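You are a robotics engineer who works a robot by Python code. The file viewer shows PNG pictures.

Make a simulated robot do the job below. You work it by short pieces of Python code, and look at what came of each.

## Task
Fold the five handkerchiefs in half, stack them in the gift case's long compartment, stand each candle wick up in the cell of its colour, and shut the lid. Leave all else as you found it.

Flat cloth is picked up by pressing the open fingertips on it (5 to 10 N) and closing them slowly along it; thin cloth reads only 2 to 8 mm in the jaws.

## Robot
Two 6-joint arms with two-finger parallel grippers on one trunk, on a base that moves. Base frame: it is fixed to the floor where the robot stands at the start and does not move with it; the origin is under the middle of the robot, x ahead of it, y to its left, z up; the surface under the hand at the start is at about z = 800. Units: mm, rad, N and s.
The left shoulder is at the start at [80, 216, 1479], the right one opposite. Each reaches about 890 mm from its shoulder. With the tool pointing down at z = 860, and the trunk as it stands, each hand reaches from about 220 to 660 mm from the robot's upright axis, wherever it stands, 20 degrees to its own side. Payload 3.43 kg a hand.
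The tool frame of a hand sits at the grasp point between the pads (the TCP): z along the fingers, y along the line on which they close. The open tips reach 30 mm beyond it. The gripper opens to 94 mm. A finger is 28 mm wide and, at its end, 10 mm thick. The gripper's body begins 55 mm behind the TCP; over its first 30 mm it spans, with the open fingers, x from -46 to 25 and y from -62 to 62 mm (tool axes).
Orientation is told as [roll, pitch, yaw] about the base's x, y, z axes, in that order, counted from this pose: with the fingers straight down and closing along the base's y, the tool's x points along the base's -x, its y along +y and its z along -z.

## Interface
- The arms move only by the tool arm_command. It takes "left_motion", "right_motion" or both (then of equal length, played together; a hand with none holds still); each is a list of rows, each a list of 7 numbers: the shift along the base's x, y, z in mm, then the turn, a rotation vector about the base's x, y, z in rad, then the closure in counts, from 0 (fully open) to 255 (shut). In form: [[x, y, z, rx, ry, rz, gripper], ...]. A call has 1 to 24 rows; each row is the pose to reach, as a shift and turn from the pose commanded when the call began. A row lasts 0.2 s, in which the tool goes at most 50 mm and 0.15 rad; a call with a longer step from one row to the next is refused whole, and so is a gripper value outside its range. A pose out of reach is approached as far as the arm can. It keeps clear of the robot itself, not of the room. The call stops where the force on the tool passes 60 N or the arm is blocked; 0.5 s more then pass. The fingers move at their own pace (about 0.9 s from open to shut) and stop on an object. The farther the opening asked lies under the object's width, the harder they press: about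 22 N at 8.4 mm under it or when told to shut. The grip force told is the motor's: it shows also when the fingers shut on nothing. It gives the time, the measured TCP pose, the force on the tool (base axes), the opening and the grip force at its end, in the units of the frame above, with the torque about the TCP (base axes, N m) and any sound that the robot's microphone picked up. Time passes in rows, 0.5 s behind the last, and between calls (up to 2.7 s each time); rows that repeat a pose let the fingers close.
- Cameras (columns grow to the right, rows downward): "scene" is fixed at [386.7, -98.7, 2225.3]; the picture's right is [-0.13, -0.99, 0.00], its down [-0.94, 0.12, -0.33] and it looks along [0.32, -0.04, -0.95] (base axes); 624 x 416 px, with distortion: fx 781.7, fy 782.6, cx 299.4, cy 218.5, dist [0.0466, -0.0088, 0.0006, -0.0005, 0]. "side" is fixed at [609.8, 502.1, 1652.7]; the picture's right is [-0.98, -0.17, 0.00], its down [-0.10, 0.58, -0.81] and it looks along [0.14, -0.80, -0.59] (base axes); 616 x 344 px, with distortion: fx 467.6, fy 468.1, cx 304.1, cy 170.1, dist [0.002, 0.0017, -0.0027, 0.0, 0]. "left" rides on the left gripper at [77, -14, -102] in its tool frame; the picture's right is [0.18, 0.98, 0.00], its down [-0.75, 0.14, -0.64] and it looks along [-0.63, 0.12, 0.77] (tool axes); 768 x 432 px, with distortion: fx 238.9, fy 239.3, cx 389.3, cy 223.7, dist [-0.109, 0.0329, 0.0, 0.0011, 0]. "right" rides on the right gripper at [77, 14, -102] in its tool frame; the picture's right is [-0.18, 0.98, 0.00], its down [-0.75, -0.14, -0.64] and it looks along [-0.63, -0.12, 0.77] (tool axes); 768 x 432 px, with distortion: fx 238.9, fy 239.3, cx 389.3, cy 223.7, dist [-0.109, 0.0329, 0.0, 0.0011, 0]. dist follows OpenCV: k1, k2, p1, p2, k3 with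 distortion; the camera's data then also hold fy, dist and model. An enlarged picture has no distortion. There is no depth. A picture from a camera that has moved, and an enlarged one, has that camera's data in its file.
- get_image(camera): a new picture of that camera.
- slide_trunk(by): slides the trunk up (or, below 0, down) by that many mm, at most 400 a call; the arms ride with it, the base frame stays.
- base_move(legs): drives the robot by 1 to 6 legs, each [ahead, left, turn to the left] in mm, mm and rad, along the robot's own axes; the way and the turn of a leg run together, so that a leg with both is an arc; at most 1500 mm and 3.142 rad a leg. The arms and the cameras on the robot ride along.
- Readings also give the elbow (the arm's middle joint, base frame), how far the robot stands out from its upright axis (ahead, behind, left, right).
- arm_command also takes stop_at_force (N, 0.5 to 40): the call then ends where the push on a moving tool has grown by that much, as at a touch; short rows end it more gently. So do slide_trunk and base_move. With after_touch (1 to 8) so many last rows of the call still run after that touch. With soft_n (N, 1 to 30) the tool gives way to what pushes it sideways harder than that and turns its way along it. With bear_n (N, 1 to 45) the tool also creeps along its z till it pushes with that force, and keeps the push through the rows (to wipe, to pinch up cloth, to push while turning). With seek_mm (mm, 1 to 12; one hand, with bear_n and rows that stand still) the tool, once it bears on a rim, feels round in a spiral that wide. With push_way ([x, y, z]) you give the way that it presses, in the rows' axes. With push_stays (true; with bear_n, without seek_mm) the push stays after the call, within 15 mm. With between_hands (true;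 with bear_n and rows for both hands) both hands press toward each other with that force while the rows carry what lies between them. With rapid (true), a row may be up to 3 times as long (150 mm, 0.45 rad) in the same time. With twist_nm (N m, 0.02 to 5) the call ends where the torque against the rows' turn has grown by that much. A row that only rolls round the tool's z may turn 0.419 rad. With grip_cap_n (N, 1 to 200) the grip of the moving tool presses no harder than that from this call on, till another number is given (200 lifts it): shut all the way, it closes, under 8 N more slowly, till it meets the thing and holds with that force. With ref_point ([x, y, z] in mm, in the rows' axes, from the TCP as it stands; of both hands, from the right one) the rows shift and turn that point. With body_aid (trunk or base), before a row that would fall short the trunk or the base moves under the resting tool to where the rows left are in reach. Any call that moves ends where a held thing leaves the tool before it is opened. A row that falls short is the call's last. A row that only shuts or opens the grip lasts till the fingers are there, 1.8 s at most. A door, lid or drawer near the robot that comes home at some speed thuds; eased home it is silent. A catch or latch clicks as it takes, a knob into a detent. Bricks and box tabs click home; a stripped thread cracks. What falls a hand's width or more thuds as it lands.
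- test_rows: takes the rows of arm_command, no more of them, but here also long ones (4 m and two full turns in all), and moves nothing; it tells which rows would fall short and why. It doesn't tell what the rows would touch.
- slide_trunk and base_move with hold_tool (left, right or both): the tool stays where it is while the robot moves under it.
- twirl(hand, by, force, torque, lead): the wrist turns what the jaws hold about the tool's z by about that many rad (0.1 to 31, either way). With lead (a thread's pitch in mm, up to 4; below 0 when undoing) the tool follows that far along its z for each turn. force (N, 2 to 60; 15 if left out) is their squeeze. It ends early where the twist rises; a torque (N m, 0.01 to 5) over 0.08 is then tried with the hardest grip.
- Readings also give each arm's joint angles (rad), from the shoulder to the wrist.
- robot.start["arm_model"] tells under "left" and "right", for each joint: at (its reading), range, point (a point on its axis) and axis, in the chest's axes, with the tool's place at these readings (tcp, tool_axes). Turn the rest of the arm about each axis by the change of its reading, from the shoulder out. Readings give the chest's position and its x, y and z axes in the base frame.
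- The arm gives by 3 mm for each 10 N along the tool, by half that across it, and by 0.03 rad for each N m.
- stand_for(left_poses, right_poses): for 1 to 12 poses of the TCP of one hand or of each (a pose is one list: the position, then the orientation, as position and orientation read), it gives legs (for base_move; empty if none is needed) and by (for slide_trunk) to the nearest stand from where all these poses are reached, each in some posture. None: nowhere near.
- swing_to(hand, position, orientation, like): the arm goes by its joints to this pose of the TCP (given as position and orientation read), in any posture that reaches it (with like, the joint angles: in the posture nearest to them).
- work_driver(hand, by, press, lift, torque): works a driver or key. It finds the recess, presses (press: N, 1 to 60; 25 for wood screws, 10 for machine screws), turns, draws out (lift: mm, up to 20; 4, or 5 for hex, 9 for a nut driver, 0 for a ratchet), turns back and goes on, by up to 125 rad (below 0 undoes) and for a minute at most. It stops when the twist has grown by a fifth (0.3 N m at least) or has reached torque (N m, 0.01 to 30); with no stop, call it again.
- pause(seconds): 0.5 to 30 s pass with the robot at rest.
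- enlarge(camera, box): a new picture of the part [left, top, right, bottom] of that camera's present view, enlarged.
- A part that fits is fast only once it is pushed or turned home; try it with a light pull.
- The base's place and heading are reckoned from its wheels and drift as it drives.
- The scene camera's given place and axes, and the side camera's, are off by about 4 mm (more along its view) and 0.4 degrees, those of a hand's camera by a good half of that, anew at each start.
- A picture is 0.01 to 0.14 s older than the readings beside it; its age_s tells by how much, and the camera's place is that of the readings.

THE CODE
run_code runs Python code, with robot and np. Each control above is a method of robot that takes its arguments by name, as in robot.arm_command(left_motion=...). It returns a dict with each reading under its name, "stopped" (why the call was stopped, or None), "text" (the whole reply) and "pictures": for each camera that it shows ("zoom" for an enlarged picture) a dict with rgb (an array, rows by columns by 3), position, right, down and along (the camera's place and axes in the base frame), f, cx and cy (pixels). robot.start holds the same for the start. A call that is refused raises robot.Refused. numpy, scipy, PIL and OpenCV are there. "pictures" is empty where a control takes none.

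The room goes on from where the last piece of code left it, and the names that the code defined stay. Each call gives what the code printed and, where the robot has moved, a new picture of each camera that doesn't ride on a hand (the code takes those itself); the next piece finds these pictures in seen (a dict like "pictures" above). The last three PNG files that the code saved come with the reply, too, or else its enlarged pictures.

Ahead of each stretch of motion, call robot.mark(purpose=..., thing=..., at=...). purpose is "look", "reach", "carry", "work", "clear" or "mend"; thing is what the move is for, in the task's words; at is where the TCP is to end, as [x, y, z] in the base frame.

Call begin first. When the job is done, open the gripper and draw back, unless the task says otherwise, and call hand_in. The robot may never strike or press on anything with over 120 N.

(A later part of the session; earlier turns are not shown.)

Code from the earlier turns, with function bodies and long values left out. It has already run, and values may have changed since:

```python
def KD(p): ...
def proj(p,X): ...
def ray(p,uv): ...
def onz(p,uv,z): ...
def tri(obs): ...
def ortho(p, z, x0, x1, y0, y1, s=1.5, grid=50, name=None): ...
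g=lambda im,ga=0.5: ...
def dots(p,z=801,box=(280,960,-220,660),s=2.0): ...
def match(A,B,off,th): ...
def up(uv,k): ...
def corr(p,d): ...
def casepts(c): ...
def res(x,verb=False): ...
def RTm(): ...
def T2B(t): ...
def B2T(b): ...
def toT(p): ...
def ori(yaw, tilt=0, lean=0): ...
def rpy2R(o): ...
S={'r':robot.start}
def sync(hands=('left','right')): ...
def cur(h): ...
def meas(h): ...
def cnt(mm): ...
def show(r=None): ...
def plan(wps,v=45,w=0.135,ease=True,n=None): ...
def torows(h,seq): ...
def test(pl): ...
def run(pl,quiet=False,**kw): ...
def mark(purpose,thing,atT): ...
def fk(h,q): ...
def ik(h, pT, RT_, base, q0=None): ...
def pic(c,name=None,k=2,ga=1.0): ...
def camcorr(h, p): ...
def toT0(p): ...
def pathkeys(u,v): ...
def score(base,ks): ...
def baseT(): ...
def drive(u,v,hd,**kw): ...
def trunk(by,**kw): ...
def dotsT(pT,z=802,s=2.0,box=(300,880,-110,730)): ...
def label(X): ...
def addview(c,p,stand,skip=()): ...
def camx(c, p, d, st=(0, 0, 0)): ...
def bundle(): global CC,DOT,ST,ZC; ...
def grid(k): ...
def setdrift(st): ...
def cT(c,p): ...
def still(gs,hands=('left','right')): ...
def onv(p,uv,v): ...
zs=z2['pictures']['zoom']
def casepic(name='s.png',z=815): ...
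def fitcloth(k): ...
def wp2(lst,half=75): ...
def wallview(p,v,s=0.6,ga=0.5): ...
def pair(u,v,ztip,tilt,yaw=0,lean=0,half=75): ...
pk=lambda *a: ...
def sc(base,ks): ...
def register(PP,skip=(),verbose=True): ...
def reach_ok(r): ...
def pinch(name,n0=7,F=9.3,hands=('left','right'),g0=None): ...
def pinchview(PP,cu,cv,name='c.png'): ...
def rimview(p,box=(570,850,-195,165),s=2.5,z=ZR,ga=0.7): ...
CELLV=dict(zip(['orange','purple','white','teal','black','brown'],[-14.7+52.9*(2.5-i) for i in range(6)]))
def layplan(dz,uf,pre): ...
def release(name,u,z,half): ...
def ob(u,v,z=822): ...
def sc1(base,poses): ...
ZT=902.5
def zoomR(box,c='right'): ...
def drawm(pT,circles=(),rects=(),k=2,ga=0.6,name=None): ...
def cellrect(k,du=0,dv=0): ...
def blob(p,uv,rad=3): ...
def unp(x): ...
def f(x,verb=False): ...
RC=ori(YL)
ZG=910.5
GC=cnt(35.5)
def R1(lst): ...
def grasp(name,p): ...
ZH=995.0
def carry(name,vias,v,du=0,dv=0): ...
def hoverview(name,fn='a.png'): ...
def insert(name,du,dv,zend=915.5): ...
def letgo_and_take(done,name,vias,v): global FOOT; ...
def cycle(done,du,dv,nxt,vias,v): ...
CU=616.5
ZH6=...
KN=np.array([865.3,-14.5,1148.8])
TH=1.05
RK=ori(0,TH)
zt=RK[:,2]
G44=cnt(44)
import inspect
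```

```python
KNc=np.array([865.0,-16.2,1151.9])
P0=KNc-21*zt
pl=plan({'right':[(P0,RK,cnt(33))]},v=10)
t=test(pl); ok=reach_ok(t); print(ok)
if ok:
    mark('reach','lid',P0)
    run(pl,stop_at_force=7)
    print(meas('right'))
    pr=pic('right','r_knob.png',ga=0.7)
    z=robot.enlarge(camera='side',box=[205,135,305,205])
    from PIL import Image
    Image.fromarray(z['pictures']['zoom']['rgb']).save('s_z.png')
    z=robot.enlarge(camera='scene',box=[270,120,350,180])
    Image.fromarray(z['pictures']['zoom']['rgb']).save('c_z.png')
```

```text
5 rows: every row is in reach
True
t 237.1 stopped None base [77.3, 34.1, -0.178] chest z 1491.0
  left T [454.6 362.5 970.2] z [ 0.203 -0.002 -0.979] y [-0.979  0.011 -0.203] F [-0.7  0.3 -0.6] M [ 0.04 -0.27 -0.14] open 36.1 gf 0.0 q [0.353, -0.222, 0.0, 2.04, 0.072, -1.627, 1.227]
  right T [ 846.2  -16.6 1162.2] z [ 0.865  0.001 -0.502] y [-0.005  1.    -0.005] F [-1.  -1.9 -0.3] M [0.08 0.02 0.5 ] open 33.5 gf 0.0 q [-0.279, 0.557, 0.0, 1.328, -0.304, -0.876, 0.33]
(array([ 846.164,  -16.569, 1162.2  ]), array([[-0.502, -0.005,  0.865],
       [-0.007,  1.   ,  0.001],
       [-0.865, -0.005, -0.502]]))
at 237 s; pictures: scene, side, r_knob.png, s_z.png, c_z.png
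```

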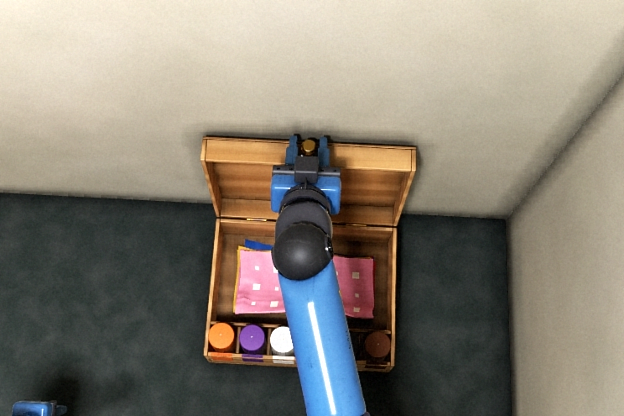

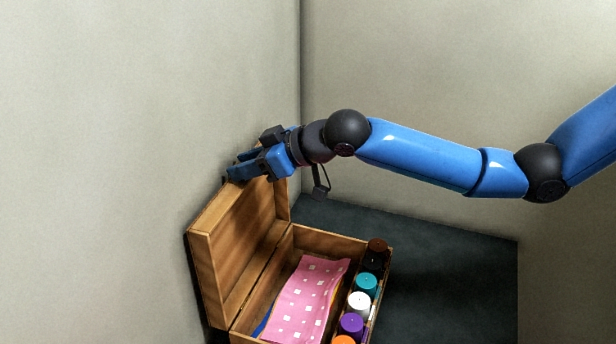

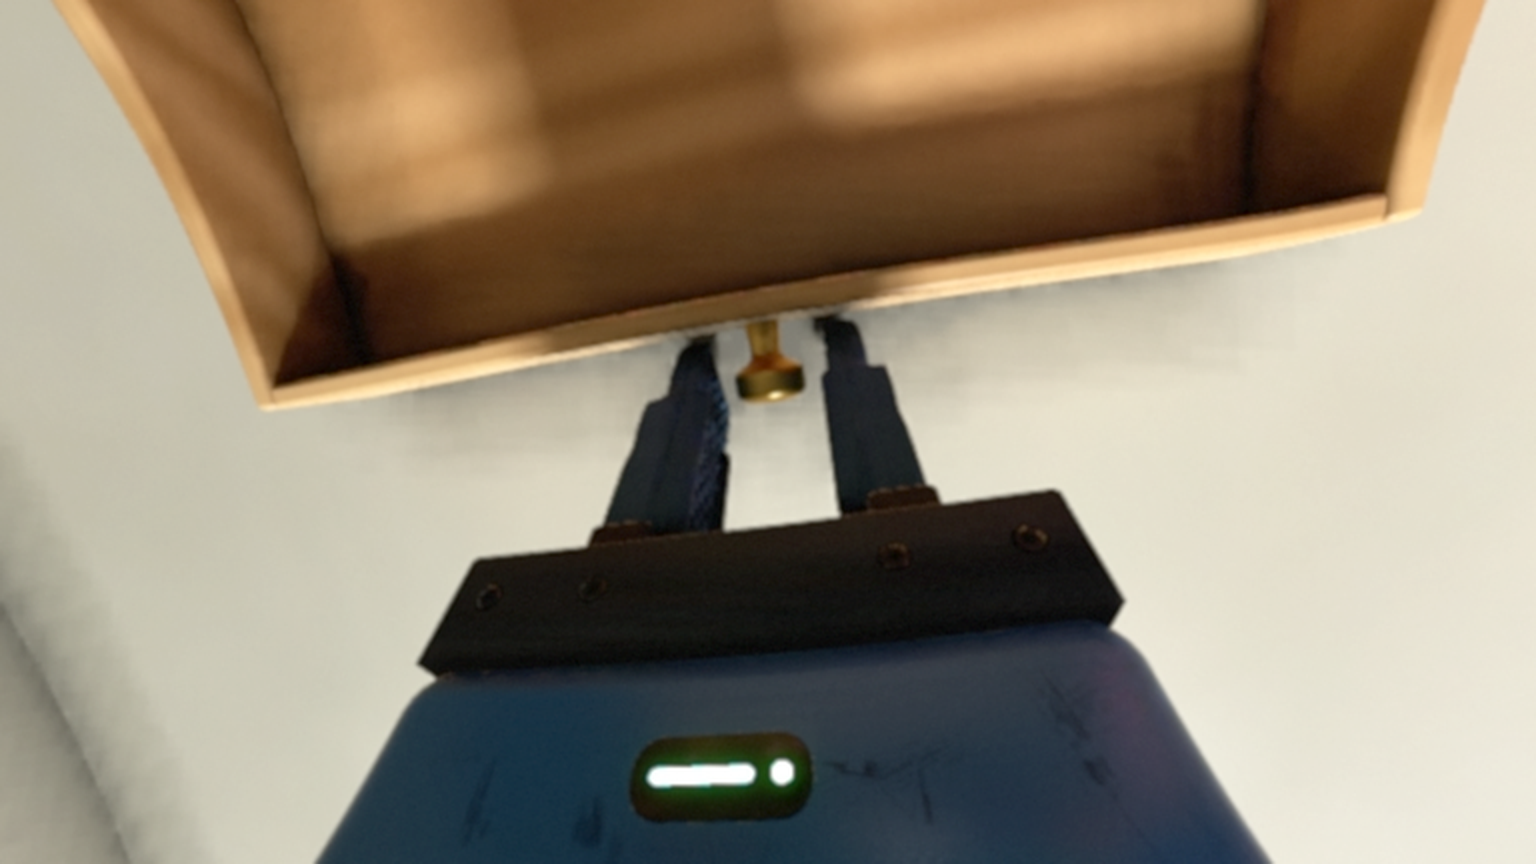

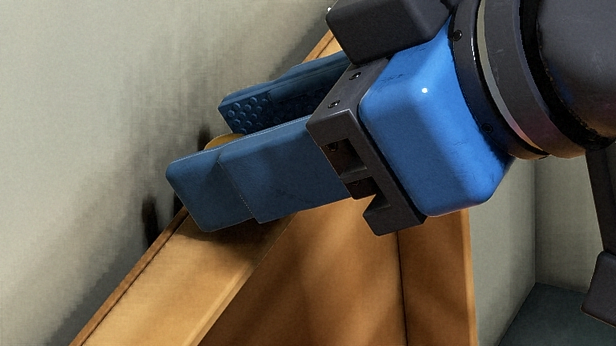

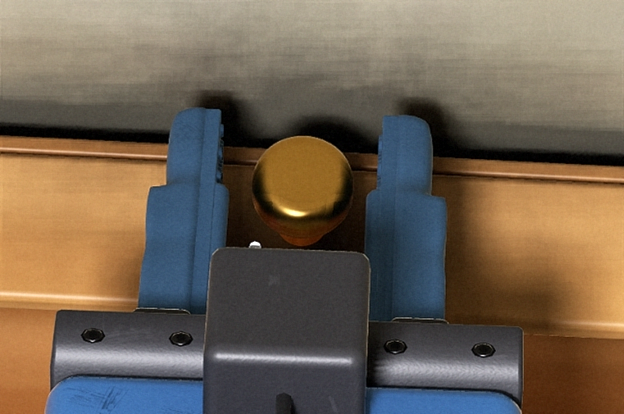

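```python
HG=np.array([834.3,882.5])
r0=np.hypot(KNc[0]-HG[0],KNc[2]-HG[1]); a0=np.arctan2(KNc[2]-HG[1],KNc[0]-HG[0])
KE=np.array([564.3,901.7]); r1=np.hypot(*(KE-HG)); a1=np.arctan2(KE[1]-HG[1],KE[0]-HG[0])
print(r0,np.degrees(a0),r1,np.degrees(a1))
def arcP(a,dr=0):
    s=(a-a0)/(a1-a0); r=r0+(r1-r0)*s+dr
    return np.array([HG[0]+r*np.cos(a),KNc[1],HG[1]+r*np.sin(a)])-21*zt
GK=cnt(17)
# check the whole arc first
full=plan({'right':[(arcP(a),RK,GK) for a in np.linspace(a0,a1,20)[1:]]},v=30,ease=False)
print(reach_ok(test(full)))
pl=plan({'right':[(P0,RK,GK)]},n=1)
print(pl)
```

```text
271.1435966420746 83.4987933728488 270.6818058163496 175.93248043341984
15 rows: every row is in reach
True
{'right': [(array([ 846.784,  -16.2  , 1162.349]), array([[-0.498,  0.   ,  0.867],
       [ 0.   ,  1.   ,  0.   ],
       [-0.867, -0.   , -0.498]]), 208.88297872340425)]}
at 237 s; pictures: scene, side
```

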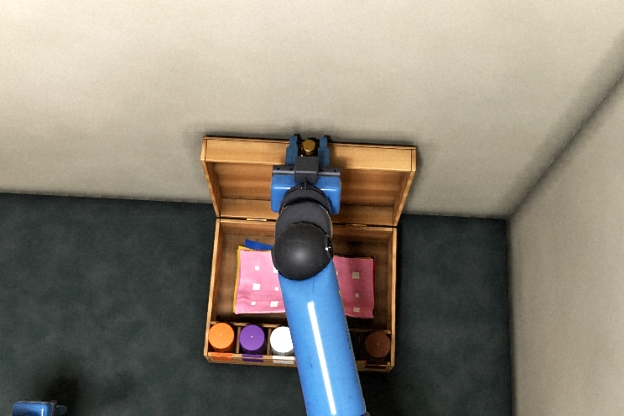

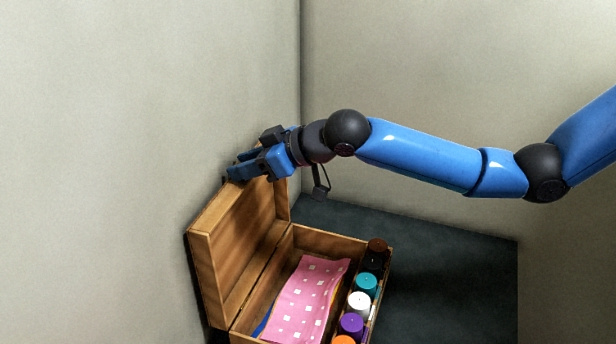

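```python
sc0=robot.get_image(camera='scene')['pictures']['scene']['rgb'].copy()
mark('reach','lid',P0)
run(pl)
o=S['r']['right_opening']; gf=S['r']['right_gripper_force']; print(o,gf)
if 18.5<o<24 and gf>5:
    aA=a0+np.radians(12)
    pl={'right':[(arcP(a),RK,GK) for a in np.linspace(a0,aA,13)[1:]]}
    if reach_ok(test(pl)):
        mark('work','lid',arcP(aA))
        run(pl,stop_at_force=13)
        pr=pic('right','r_knob.png',ga=0.7)
```

```text
t 238.0 stopped None base [77.3, 34.1, -0.178] chest z 1491.0
  left T [454.5 362.2 970.3] z [ 0.203 -0.002 -0.979] y [-0.979  0.011 -0.203] F [-0.7  0.2 -0.6] M [ 0.06 -0.27 -0.14] open 36.1 gf 0.1 q [0.353, -0.222, 0.0, 2.04, 0.072, -1.627, 1.227]
  right T [ 846.3  -17.2 1161.8] z [ 0.865  0.001 -0.502] y [-0.005  1.    -0.005] F [-1.9 -3.6 -0.4] M [ 0.04 -0.04  0.4 ] open 21.6 gf 10.9 q [-0.279, 0.557, 0.0, 1.325, -0.305, -0.876, 0.332]
21.6 10.9
12 rows: every row is in reach
t 240.8 stopped None base [77.3, 34.1, -0.178] chest z 1491.0
  left T [454.6 362.1 970.3] z [ 0.203 -0.002 -0.979] y [-0.979  0.011 -0.203] F [-0.3  0.1 -0.5] M [ 0.06 -0.23 -0.14] open 36.1 gf 0.0 q [0.353, -0.222, 0.0, 2.04, 0.072, -1.627, 1.227]
  right T [ 789.8  -16.7 1162.5] z [ 0.866 -0.001 -0.5  ] y [-0.003  1.    -0.006] F [ 0.4 -4.4 -0.2] M [0.23 0.14 0.35] open 21.6 gf 11.0 q [-0.312, 0.405, 0.0, 1.578, -0.319, -0.979, 0.33]
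at 241 s; pictures: scene, side, r_knob.png
```

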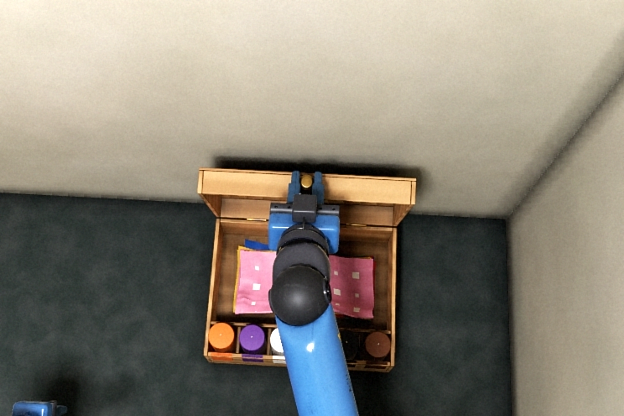

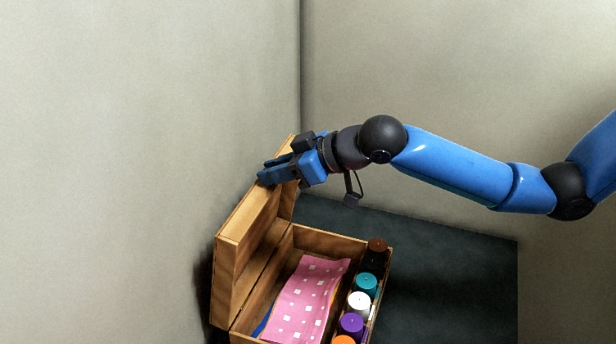

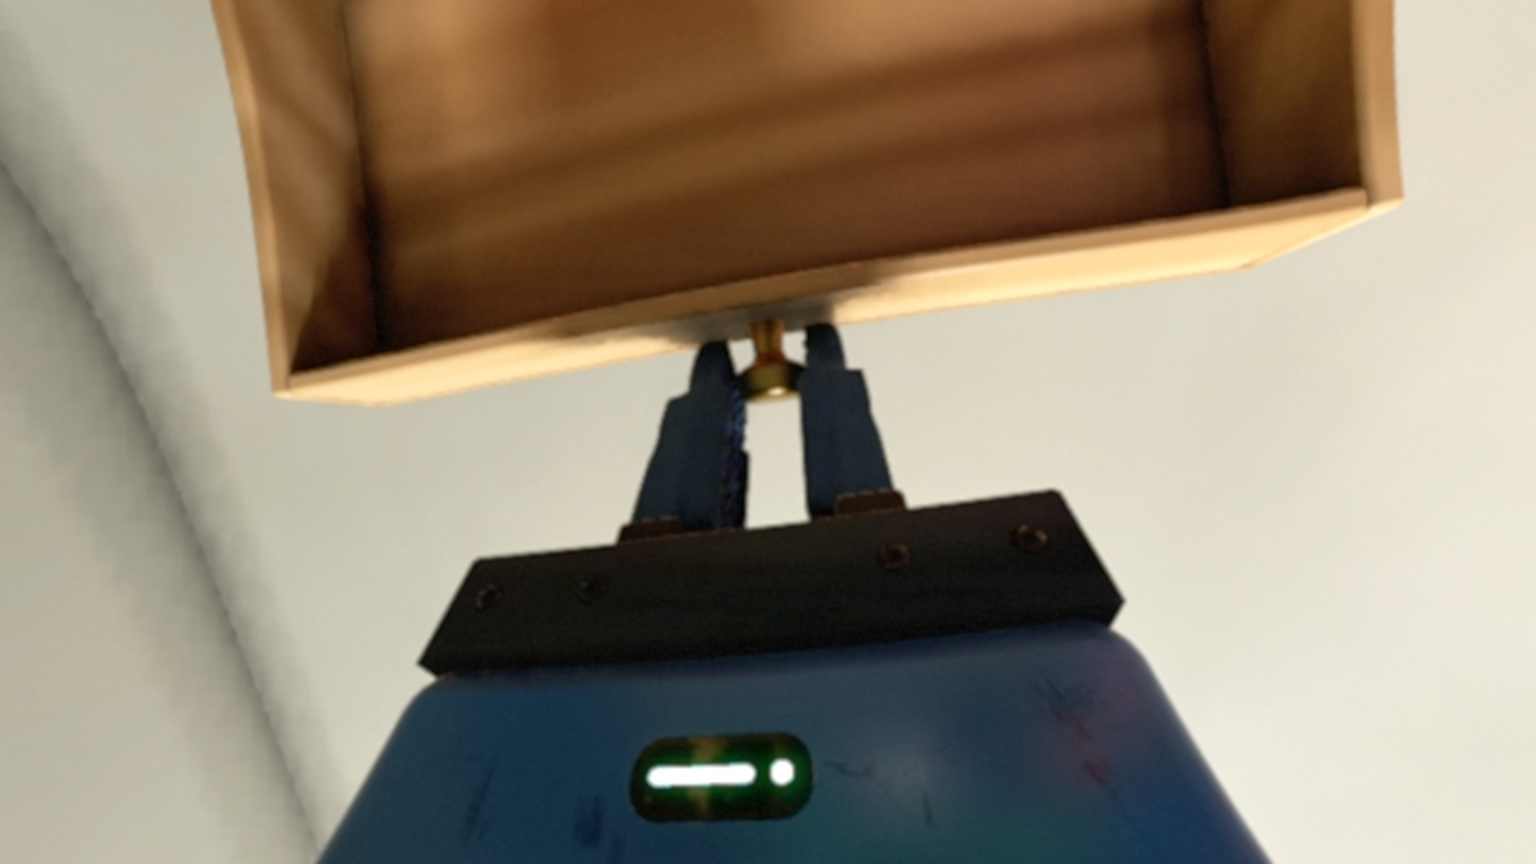

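```python
aB=a1-np.radians(13)
s=np.linspace(0,1,23)[1:]
e=0.35*s+0.65*(3*s**2-2*s**3)
Pv=np.array([0,-0.4,0])
pl={'right':[(arcP(aA+(aB-aA)*k)+Pv*k,RK,GK) for k in e]}
if reach_ok(test(pl)):
    mark('work','lid',arcP(aB)+Pv)
    run(pl)
    pr=pic('right','r_knob.png',ga=0.7)
    z=robot.enlarge(camera='side',box=[200,190,440,344])
    Image.fromarray(z['pictures']['zoom']['rgb']).save('s_z.png')
```

```text
22 rows: every row is in reach
t 245.5 stopped None base [77.4, 34.1, -0.178] chest z 1491.0
  left T [455.4 362.7 969.8] z [ 0.201 -0.002 -0.98 ] y [-0.98   0.011 -0.201] F [-0.6 -0.  -0.3] M [ 0.08 -0.3  -0.1 ] open 36.1 gf 0.1 q [0.353, -0.222, 0.0, 2.04, 0.072, -1.627, 1.227]
  right T [558.7 -15.7 970.9] z [ 0.866  0.002 -0.5  ] y [-0.005  1.    -0.005] F [ 5.8  0.6 -0.7] M [0.26 0.12 0.28] open 21.6 gf 10.9 q [-0.571, -0.225, 0.0, 1.737, -0.792, -0.702, 0.956]
at 246 s; pictures: scene, side, r_knob.png, s_z.png
```

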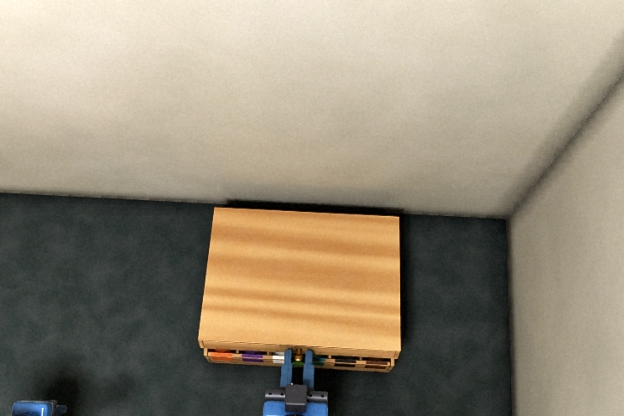

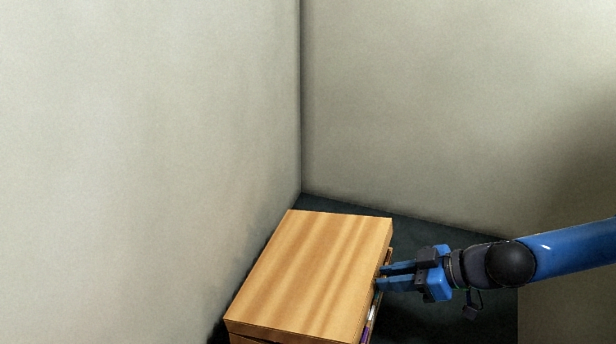

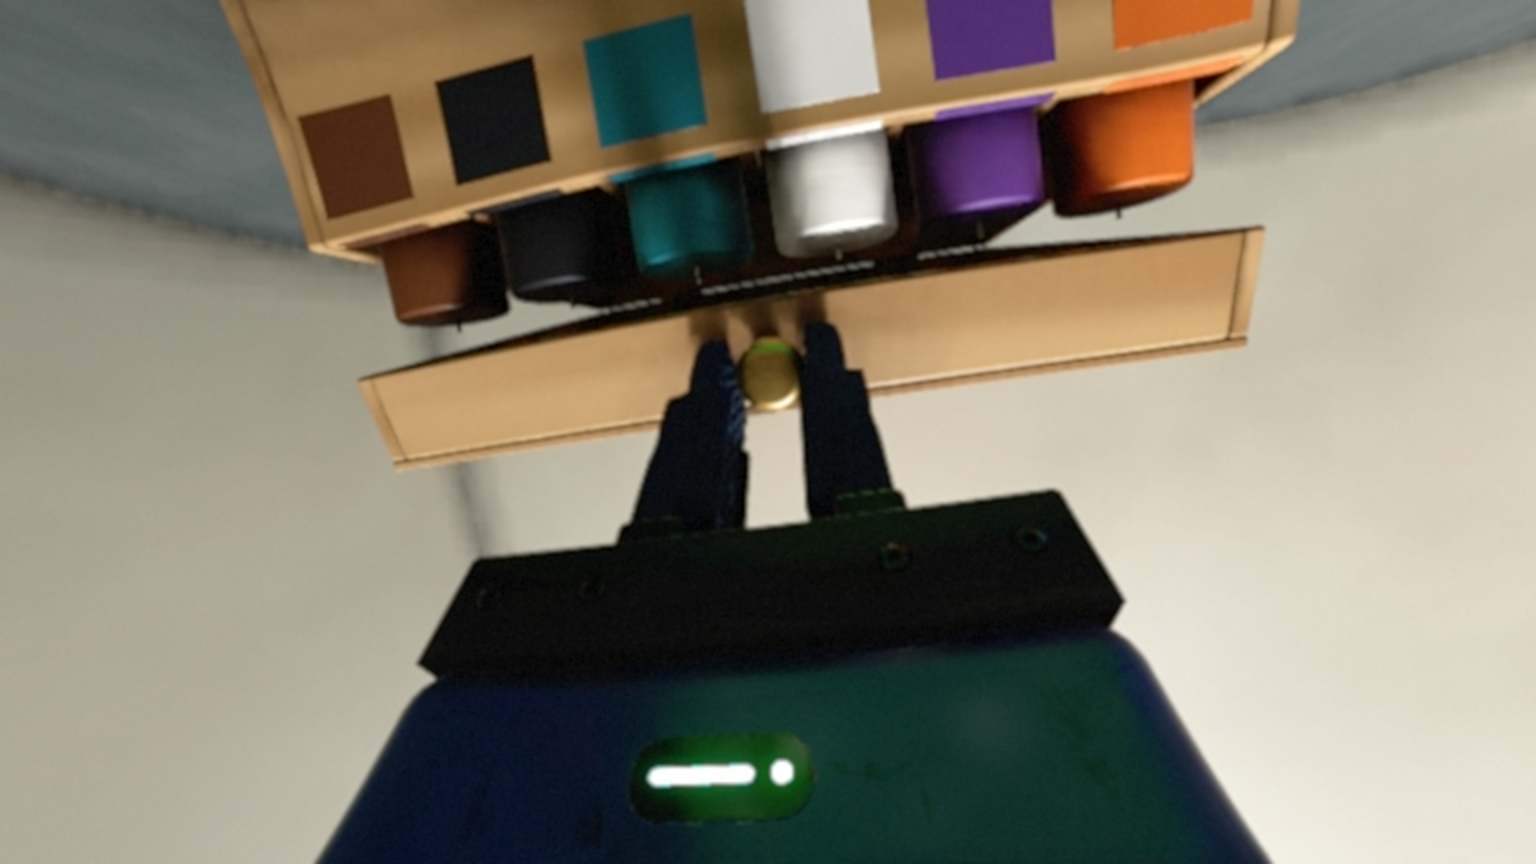

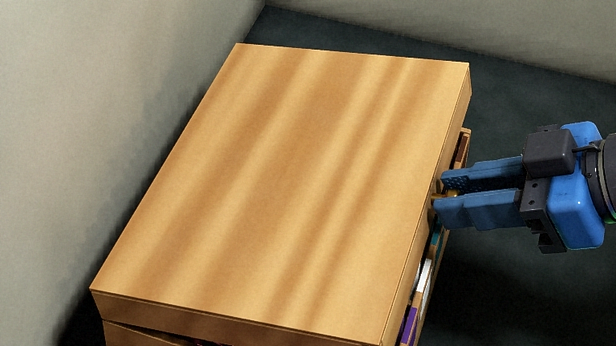

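```python
aC=a1+np.radians(0.4)
s=np.linspace(0,1,19)[1:]
e=1-(1-s)**1.35
pl={'right':[(arcP(aB+(aC-aB)*k,-1.2*min(1,3*k))+Pv,RK,GK) for k in e]}
if reach_ok(test(pl)):
    mark('work','lid',pl['right'][-1][0])
    run(pl,stop_at_force=8)
    print(cur('right')[0], arcP(a1,-1.2))
    pr=pic('right','r_knob.png',ga=0.7)
    z=robot.enlarge(camera='side',box=[200,190,440,344])
    Image.fromarray(z['pictures']['zoom']['rgb']).save('s_z.png')
```

```text
18 rows: every row is in reach
t 247.5 stopped stopped in row 8 (right hand): the force on the tool changed by as much as was asked; the commanded pose now lies on the row's line, as far along as the tool got base [77.3, 34.1, -0.177] chest z 1490.9
  left T [454.5 362.8 970. ] z [ 0.201 -0.002 -0.98 ] y [-0.98   0.011 -0.201] F [-1.5 -0.1 -0.7] M [ 0.08 -0.46 -0.08] open 36.1 gf 0.0 q [0.353, -0.222, 0.0, 2.04, 0.072, -1.627, 1.227]
  right T [553.  -15.7 950.4] z [ 0.868  0.006 -0.497] y [-0.009  1.    -0.003] F [ 1.3  1.8 -0.4] M [-0.01  0.03  0.15] open 21.6 gf 11.0 q [-0.579, -0.225, 0.0, 1.67, -0.86, -0.66, 1.045]
[552.984 -15.729 950.4  ] [547.281 -16.2   912.064]
at 248 s; pictures: scene, side, r_knob.png, s_z.png
```

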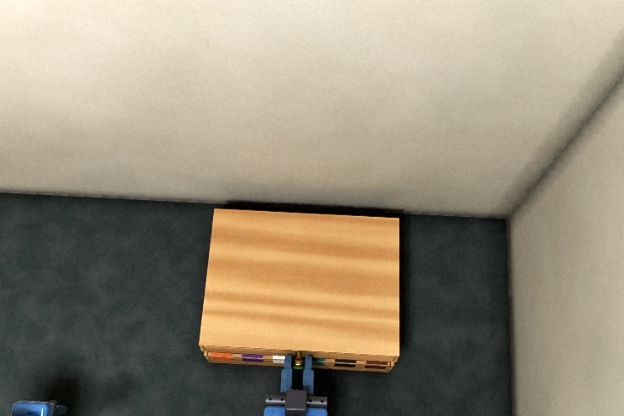

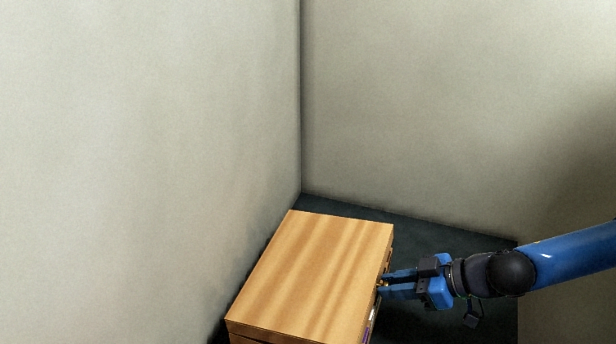

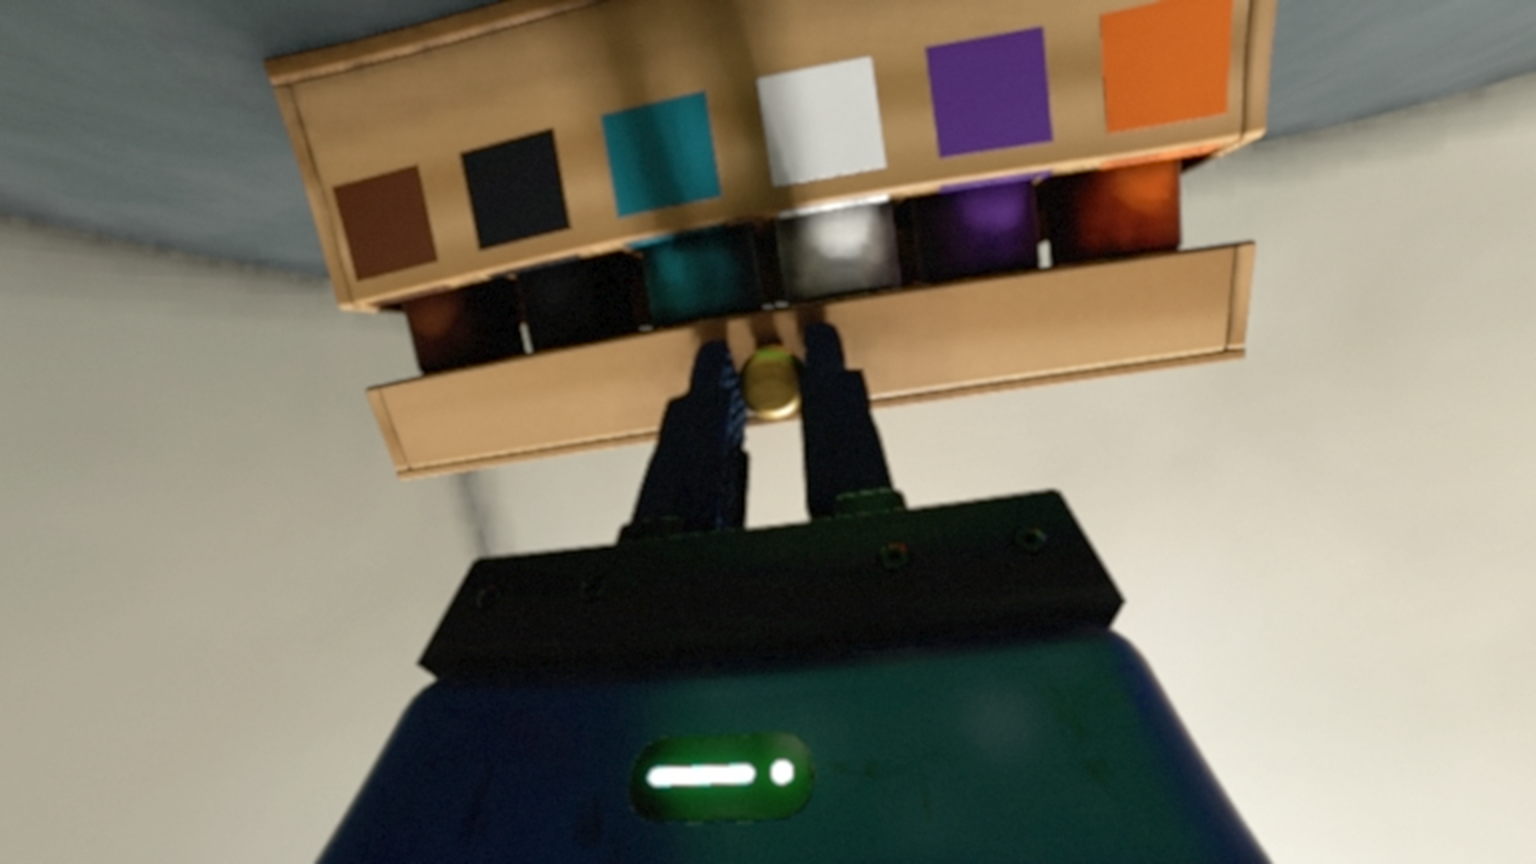

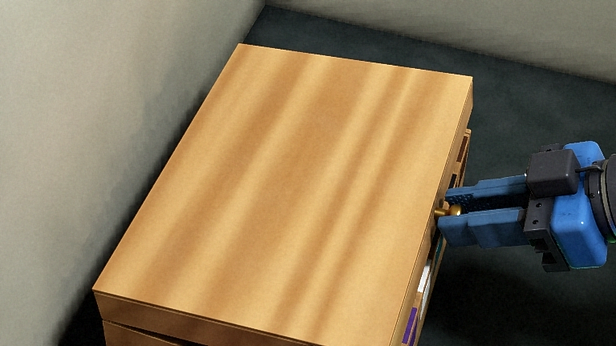

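```python
def zsave(cam,box,name,ga=0.5,k=2):
    z=robot.enlarge(camera=cam,box=box)['pictures']['zoom']
    im=g(z['rgb'],ga)
    Image.fromarray(im).resize((im.shape[1]*k,im.shape[0]*k),Image.LANCZOS).save(name)
    return z
ZA=zsave('right',[170,115,350,216],'za.png')
ZB=zsave('right',[310,85,490,186],'zb.png')
ZC=zsave('right',[460,55,640,156],'zc.png')
```

```text
at 248 s; pictures: za.png, zb.png, zc.png
```

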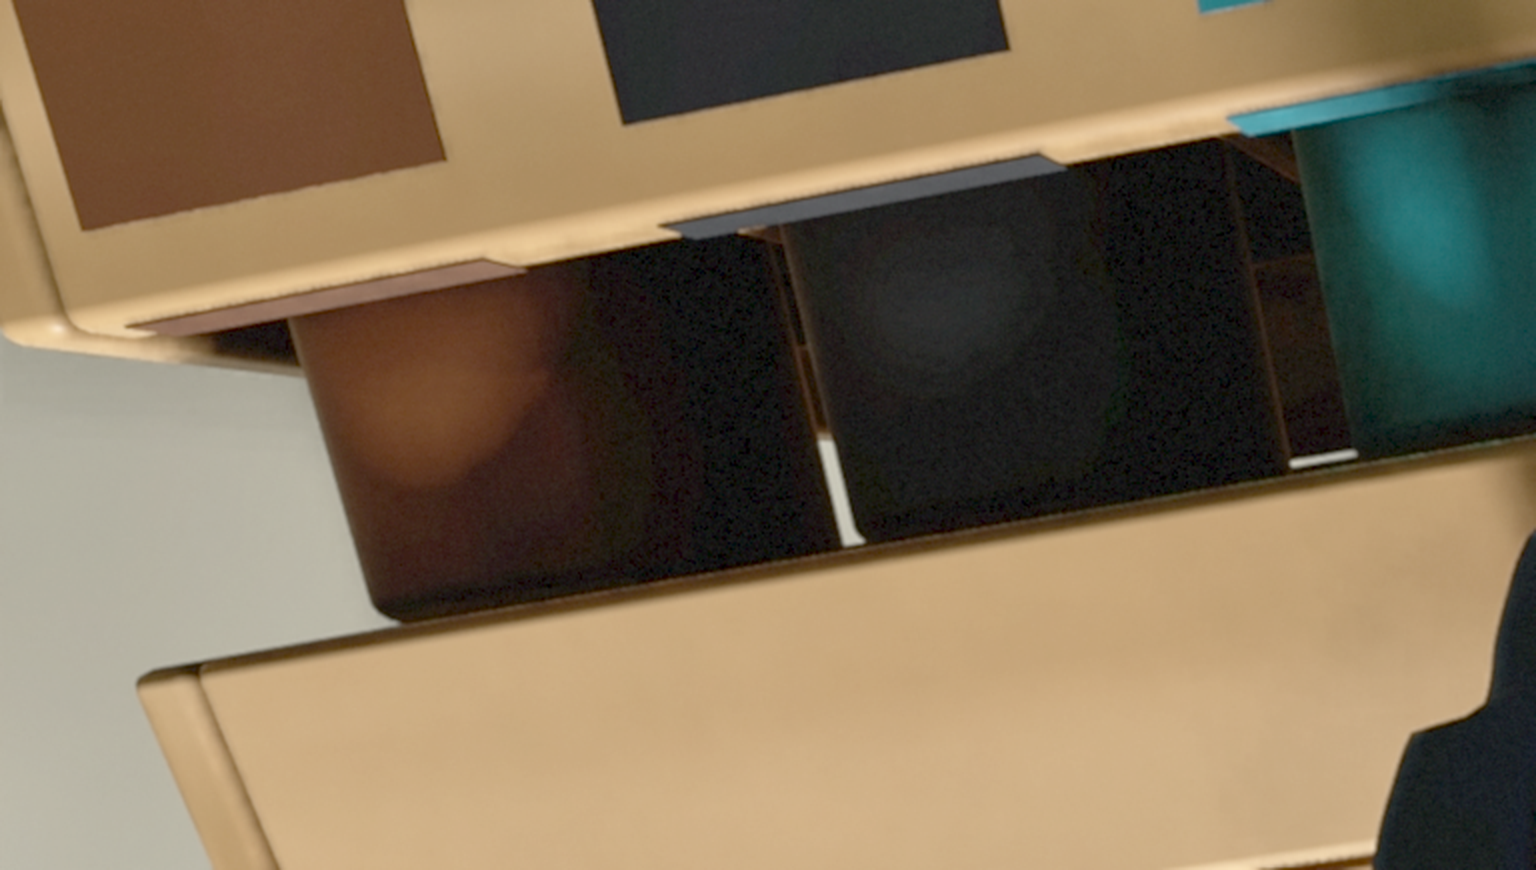

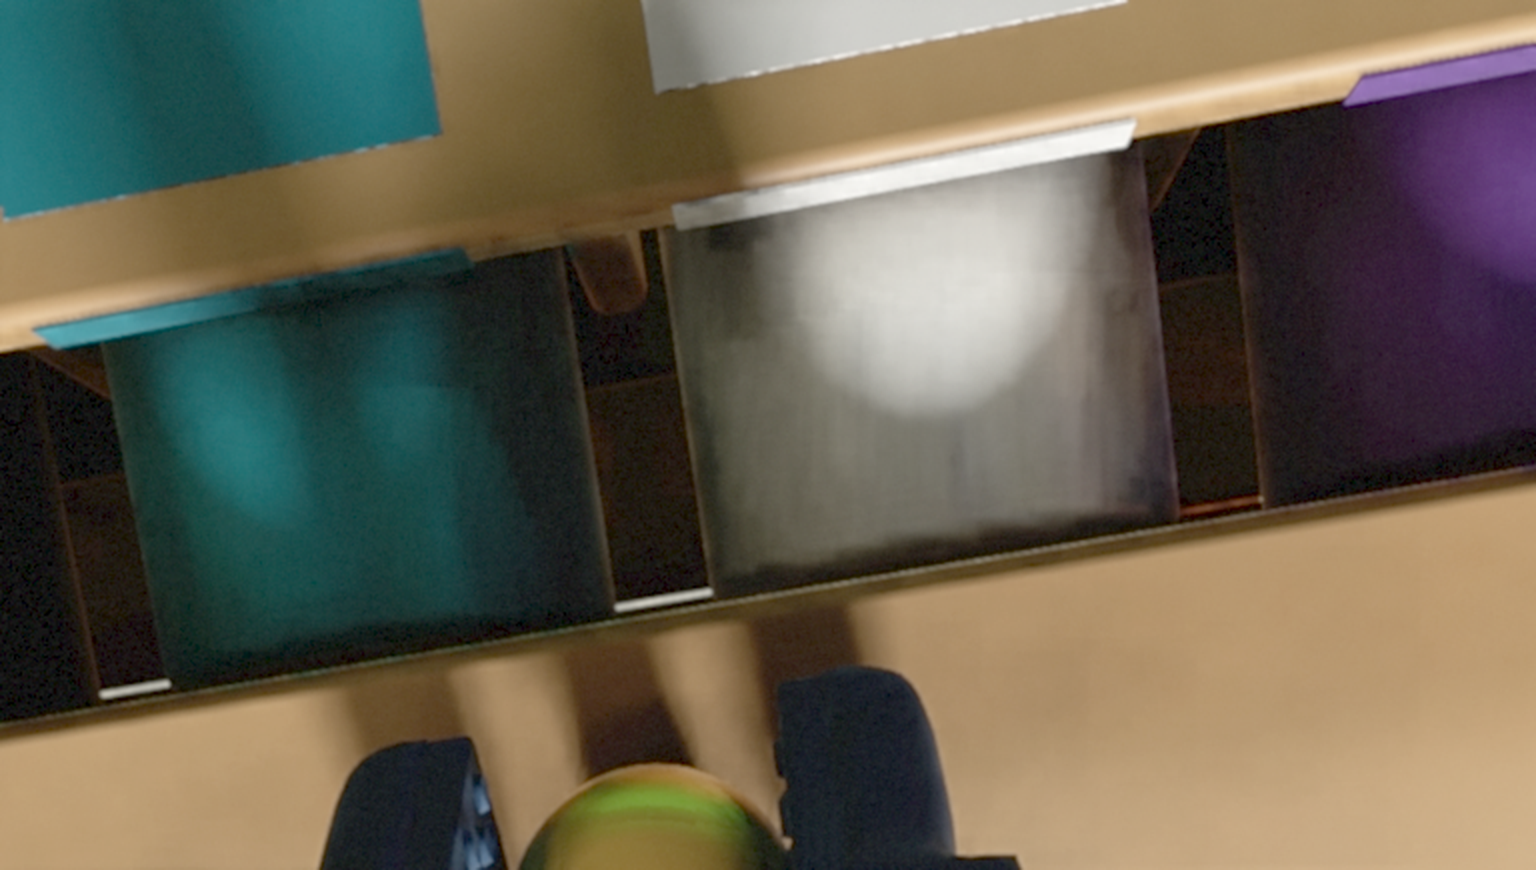

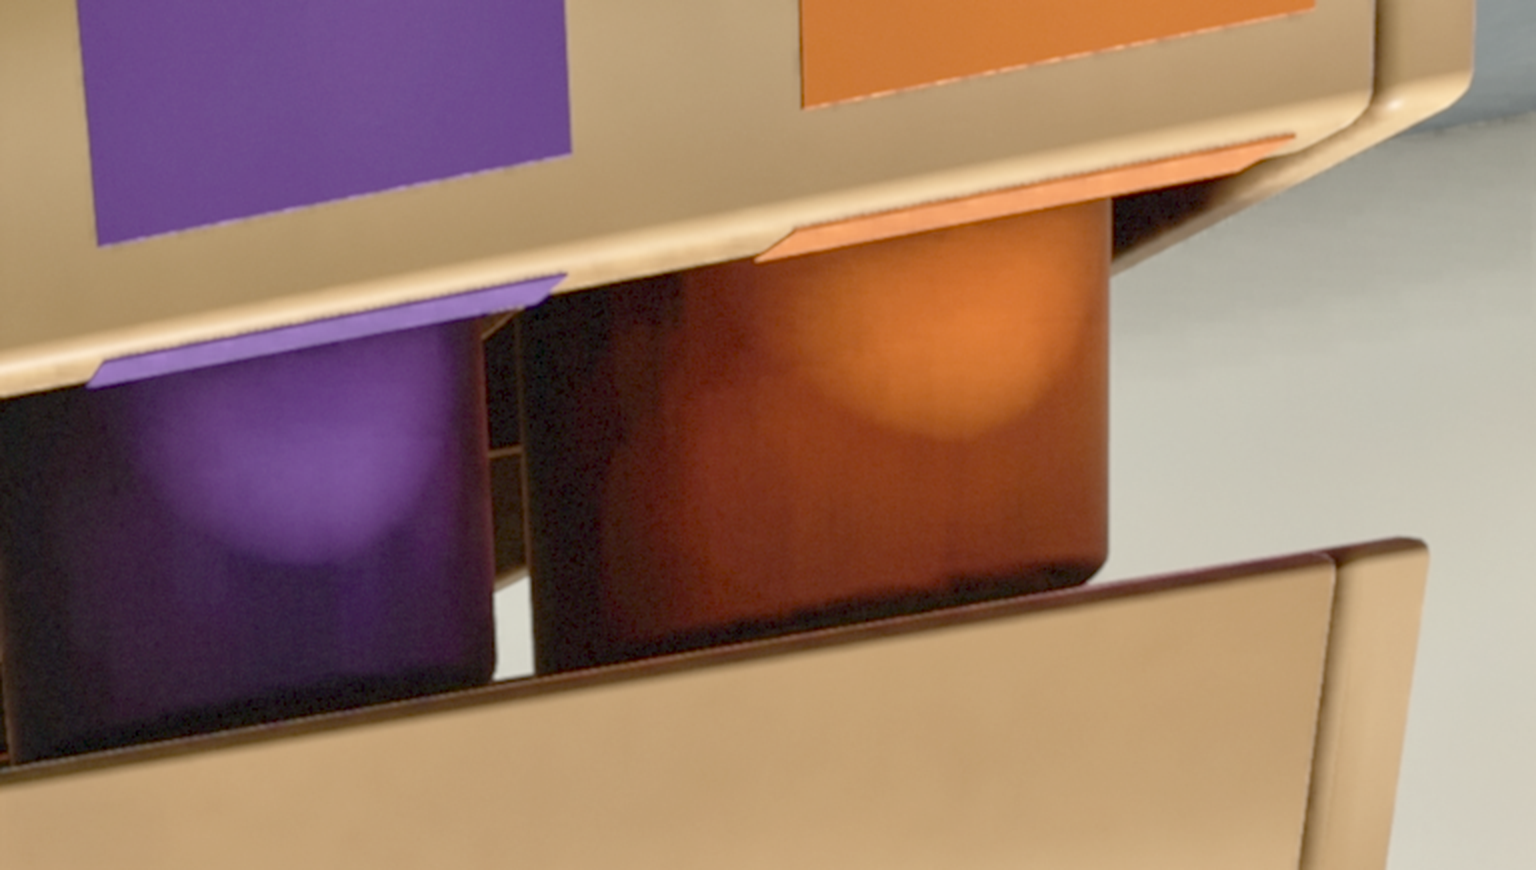

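```python
print(CELLV, CU, ZT, ZG, ZH, GC, RC)
import dis
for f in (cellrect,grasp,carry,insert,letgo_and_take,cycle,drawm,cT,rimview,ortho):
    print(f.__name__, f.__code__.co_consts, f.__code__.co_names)
print(cellrect('white'))
ims=[]
for nm in ('ZS','ZC1','zs','zz','sT'):
    pass
Image.fromarray(g(ZH6['rgb'],0.7)).resize((1536,870),Image.LANCZOS).save('a.png')
Image.fromarray(sc0[300:385,190:410]).resize((220*7,85*7),Image.BICUBIC).save('b.png')
Image.fromarray(g(zs['rgb'],0.7)).resize((1248,828),Image.LANCZOS).save('c.png')
```

```text
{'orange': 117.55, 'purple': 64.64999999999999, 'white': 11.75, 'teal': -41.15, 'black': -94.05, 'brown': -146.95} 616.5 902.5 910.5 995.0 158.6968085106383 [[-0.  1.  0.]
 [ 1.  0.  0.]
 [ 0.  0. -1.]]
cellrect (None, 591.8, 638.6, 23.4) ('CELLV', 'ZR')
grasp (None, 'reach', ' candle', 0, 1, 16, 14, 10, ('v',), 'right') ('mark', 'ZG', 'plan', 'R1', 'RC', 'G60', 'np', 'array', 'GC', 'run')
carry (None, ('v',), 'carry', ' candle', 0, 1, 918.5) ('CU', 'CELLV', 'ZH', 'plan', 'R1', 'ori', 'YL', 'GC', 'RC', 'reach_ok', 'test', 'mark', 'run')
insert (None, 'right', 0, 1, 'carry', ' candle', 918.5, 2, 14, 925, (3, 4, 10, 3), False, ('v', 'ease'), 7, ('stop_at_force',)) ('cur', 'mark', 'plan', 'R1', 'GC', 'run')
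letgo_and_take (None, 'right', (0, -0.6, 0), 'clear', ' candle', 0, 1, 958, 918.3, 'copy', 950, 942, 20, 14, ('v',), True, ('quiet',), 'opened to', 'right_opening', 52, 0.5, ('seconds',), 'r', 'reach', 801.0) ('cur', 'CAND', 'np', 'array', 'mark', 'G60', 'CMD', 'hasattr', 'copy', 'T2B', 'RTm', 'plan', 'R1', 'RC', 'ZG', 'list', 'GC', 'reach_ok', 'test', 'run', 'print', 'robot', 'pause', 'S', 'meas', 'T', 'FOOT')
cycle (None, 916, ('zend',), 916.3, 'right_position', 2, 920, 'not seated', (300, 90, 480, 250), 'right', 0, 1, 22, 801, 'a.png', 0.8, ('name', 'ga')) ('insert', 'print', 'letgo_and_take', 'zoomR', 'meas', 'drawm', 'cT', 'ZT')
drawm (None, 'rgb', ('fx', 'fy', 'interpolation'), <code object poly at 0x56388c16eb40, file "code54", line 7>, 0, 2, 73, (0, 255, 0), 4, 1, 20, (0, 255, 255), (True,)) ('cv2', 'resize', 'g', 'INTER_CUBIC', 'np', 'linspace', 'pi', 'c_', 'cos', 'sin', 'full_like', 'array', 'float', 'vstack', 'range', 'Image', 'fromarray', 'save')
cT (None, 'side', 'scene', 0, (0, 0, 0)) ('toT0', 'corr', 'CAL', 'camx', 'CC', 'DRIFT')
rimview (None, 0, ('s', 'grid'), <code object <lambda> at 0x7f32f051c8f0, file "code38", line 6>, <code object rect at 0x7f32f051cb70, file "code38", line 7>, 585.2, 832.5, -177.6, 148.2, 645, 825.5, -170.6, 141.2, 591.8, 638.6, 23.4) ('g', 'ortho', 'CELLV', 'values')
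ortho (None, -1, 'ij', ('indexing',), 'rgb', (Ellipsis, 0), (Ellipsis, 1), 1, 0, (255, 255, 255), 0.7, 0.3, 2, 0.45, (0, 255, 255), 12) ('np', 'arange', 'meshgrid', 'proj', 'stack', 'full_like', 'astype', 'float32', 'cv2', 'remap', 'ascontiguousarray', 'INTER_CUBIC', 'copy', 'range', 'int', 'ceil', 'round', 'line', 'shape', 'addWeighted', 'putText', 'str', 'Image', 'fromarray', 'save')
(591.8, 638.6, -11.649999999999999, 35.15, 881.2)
at 248 s; pictures: a.png, b.png, c.png
```

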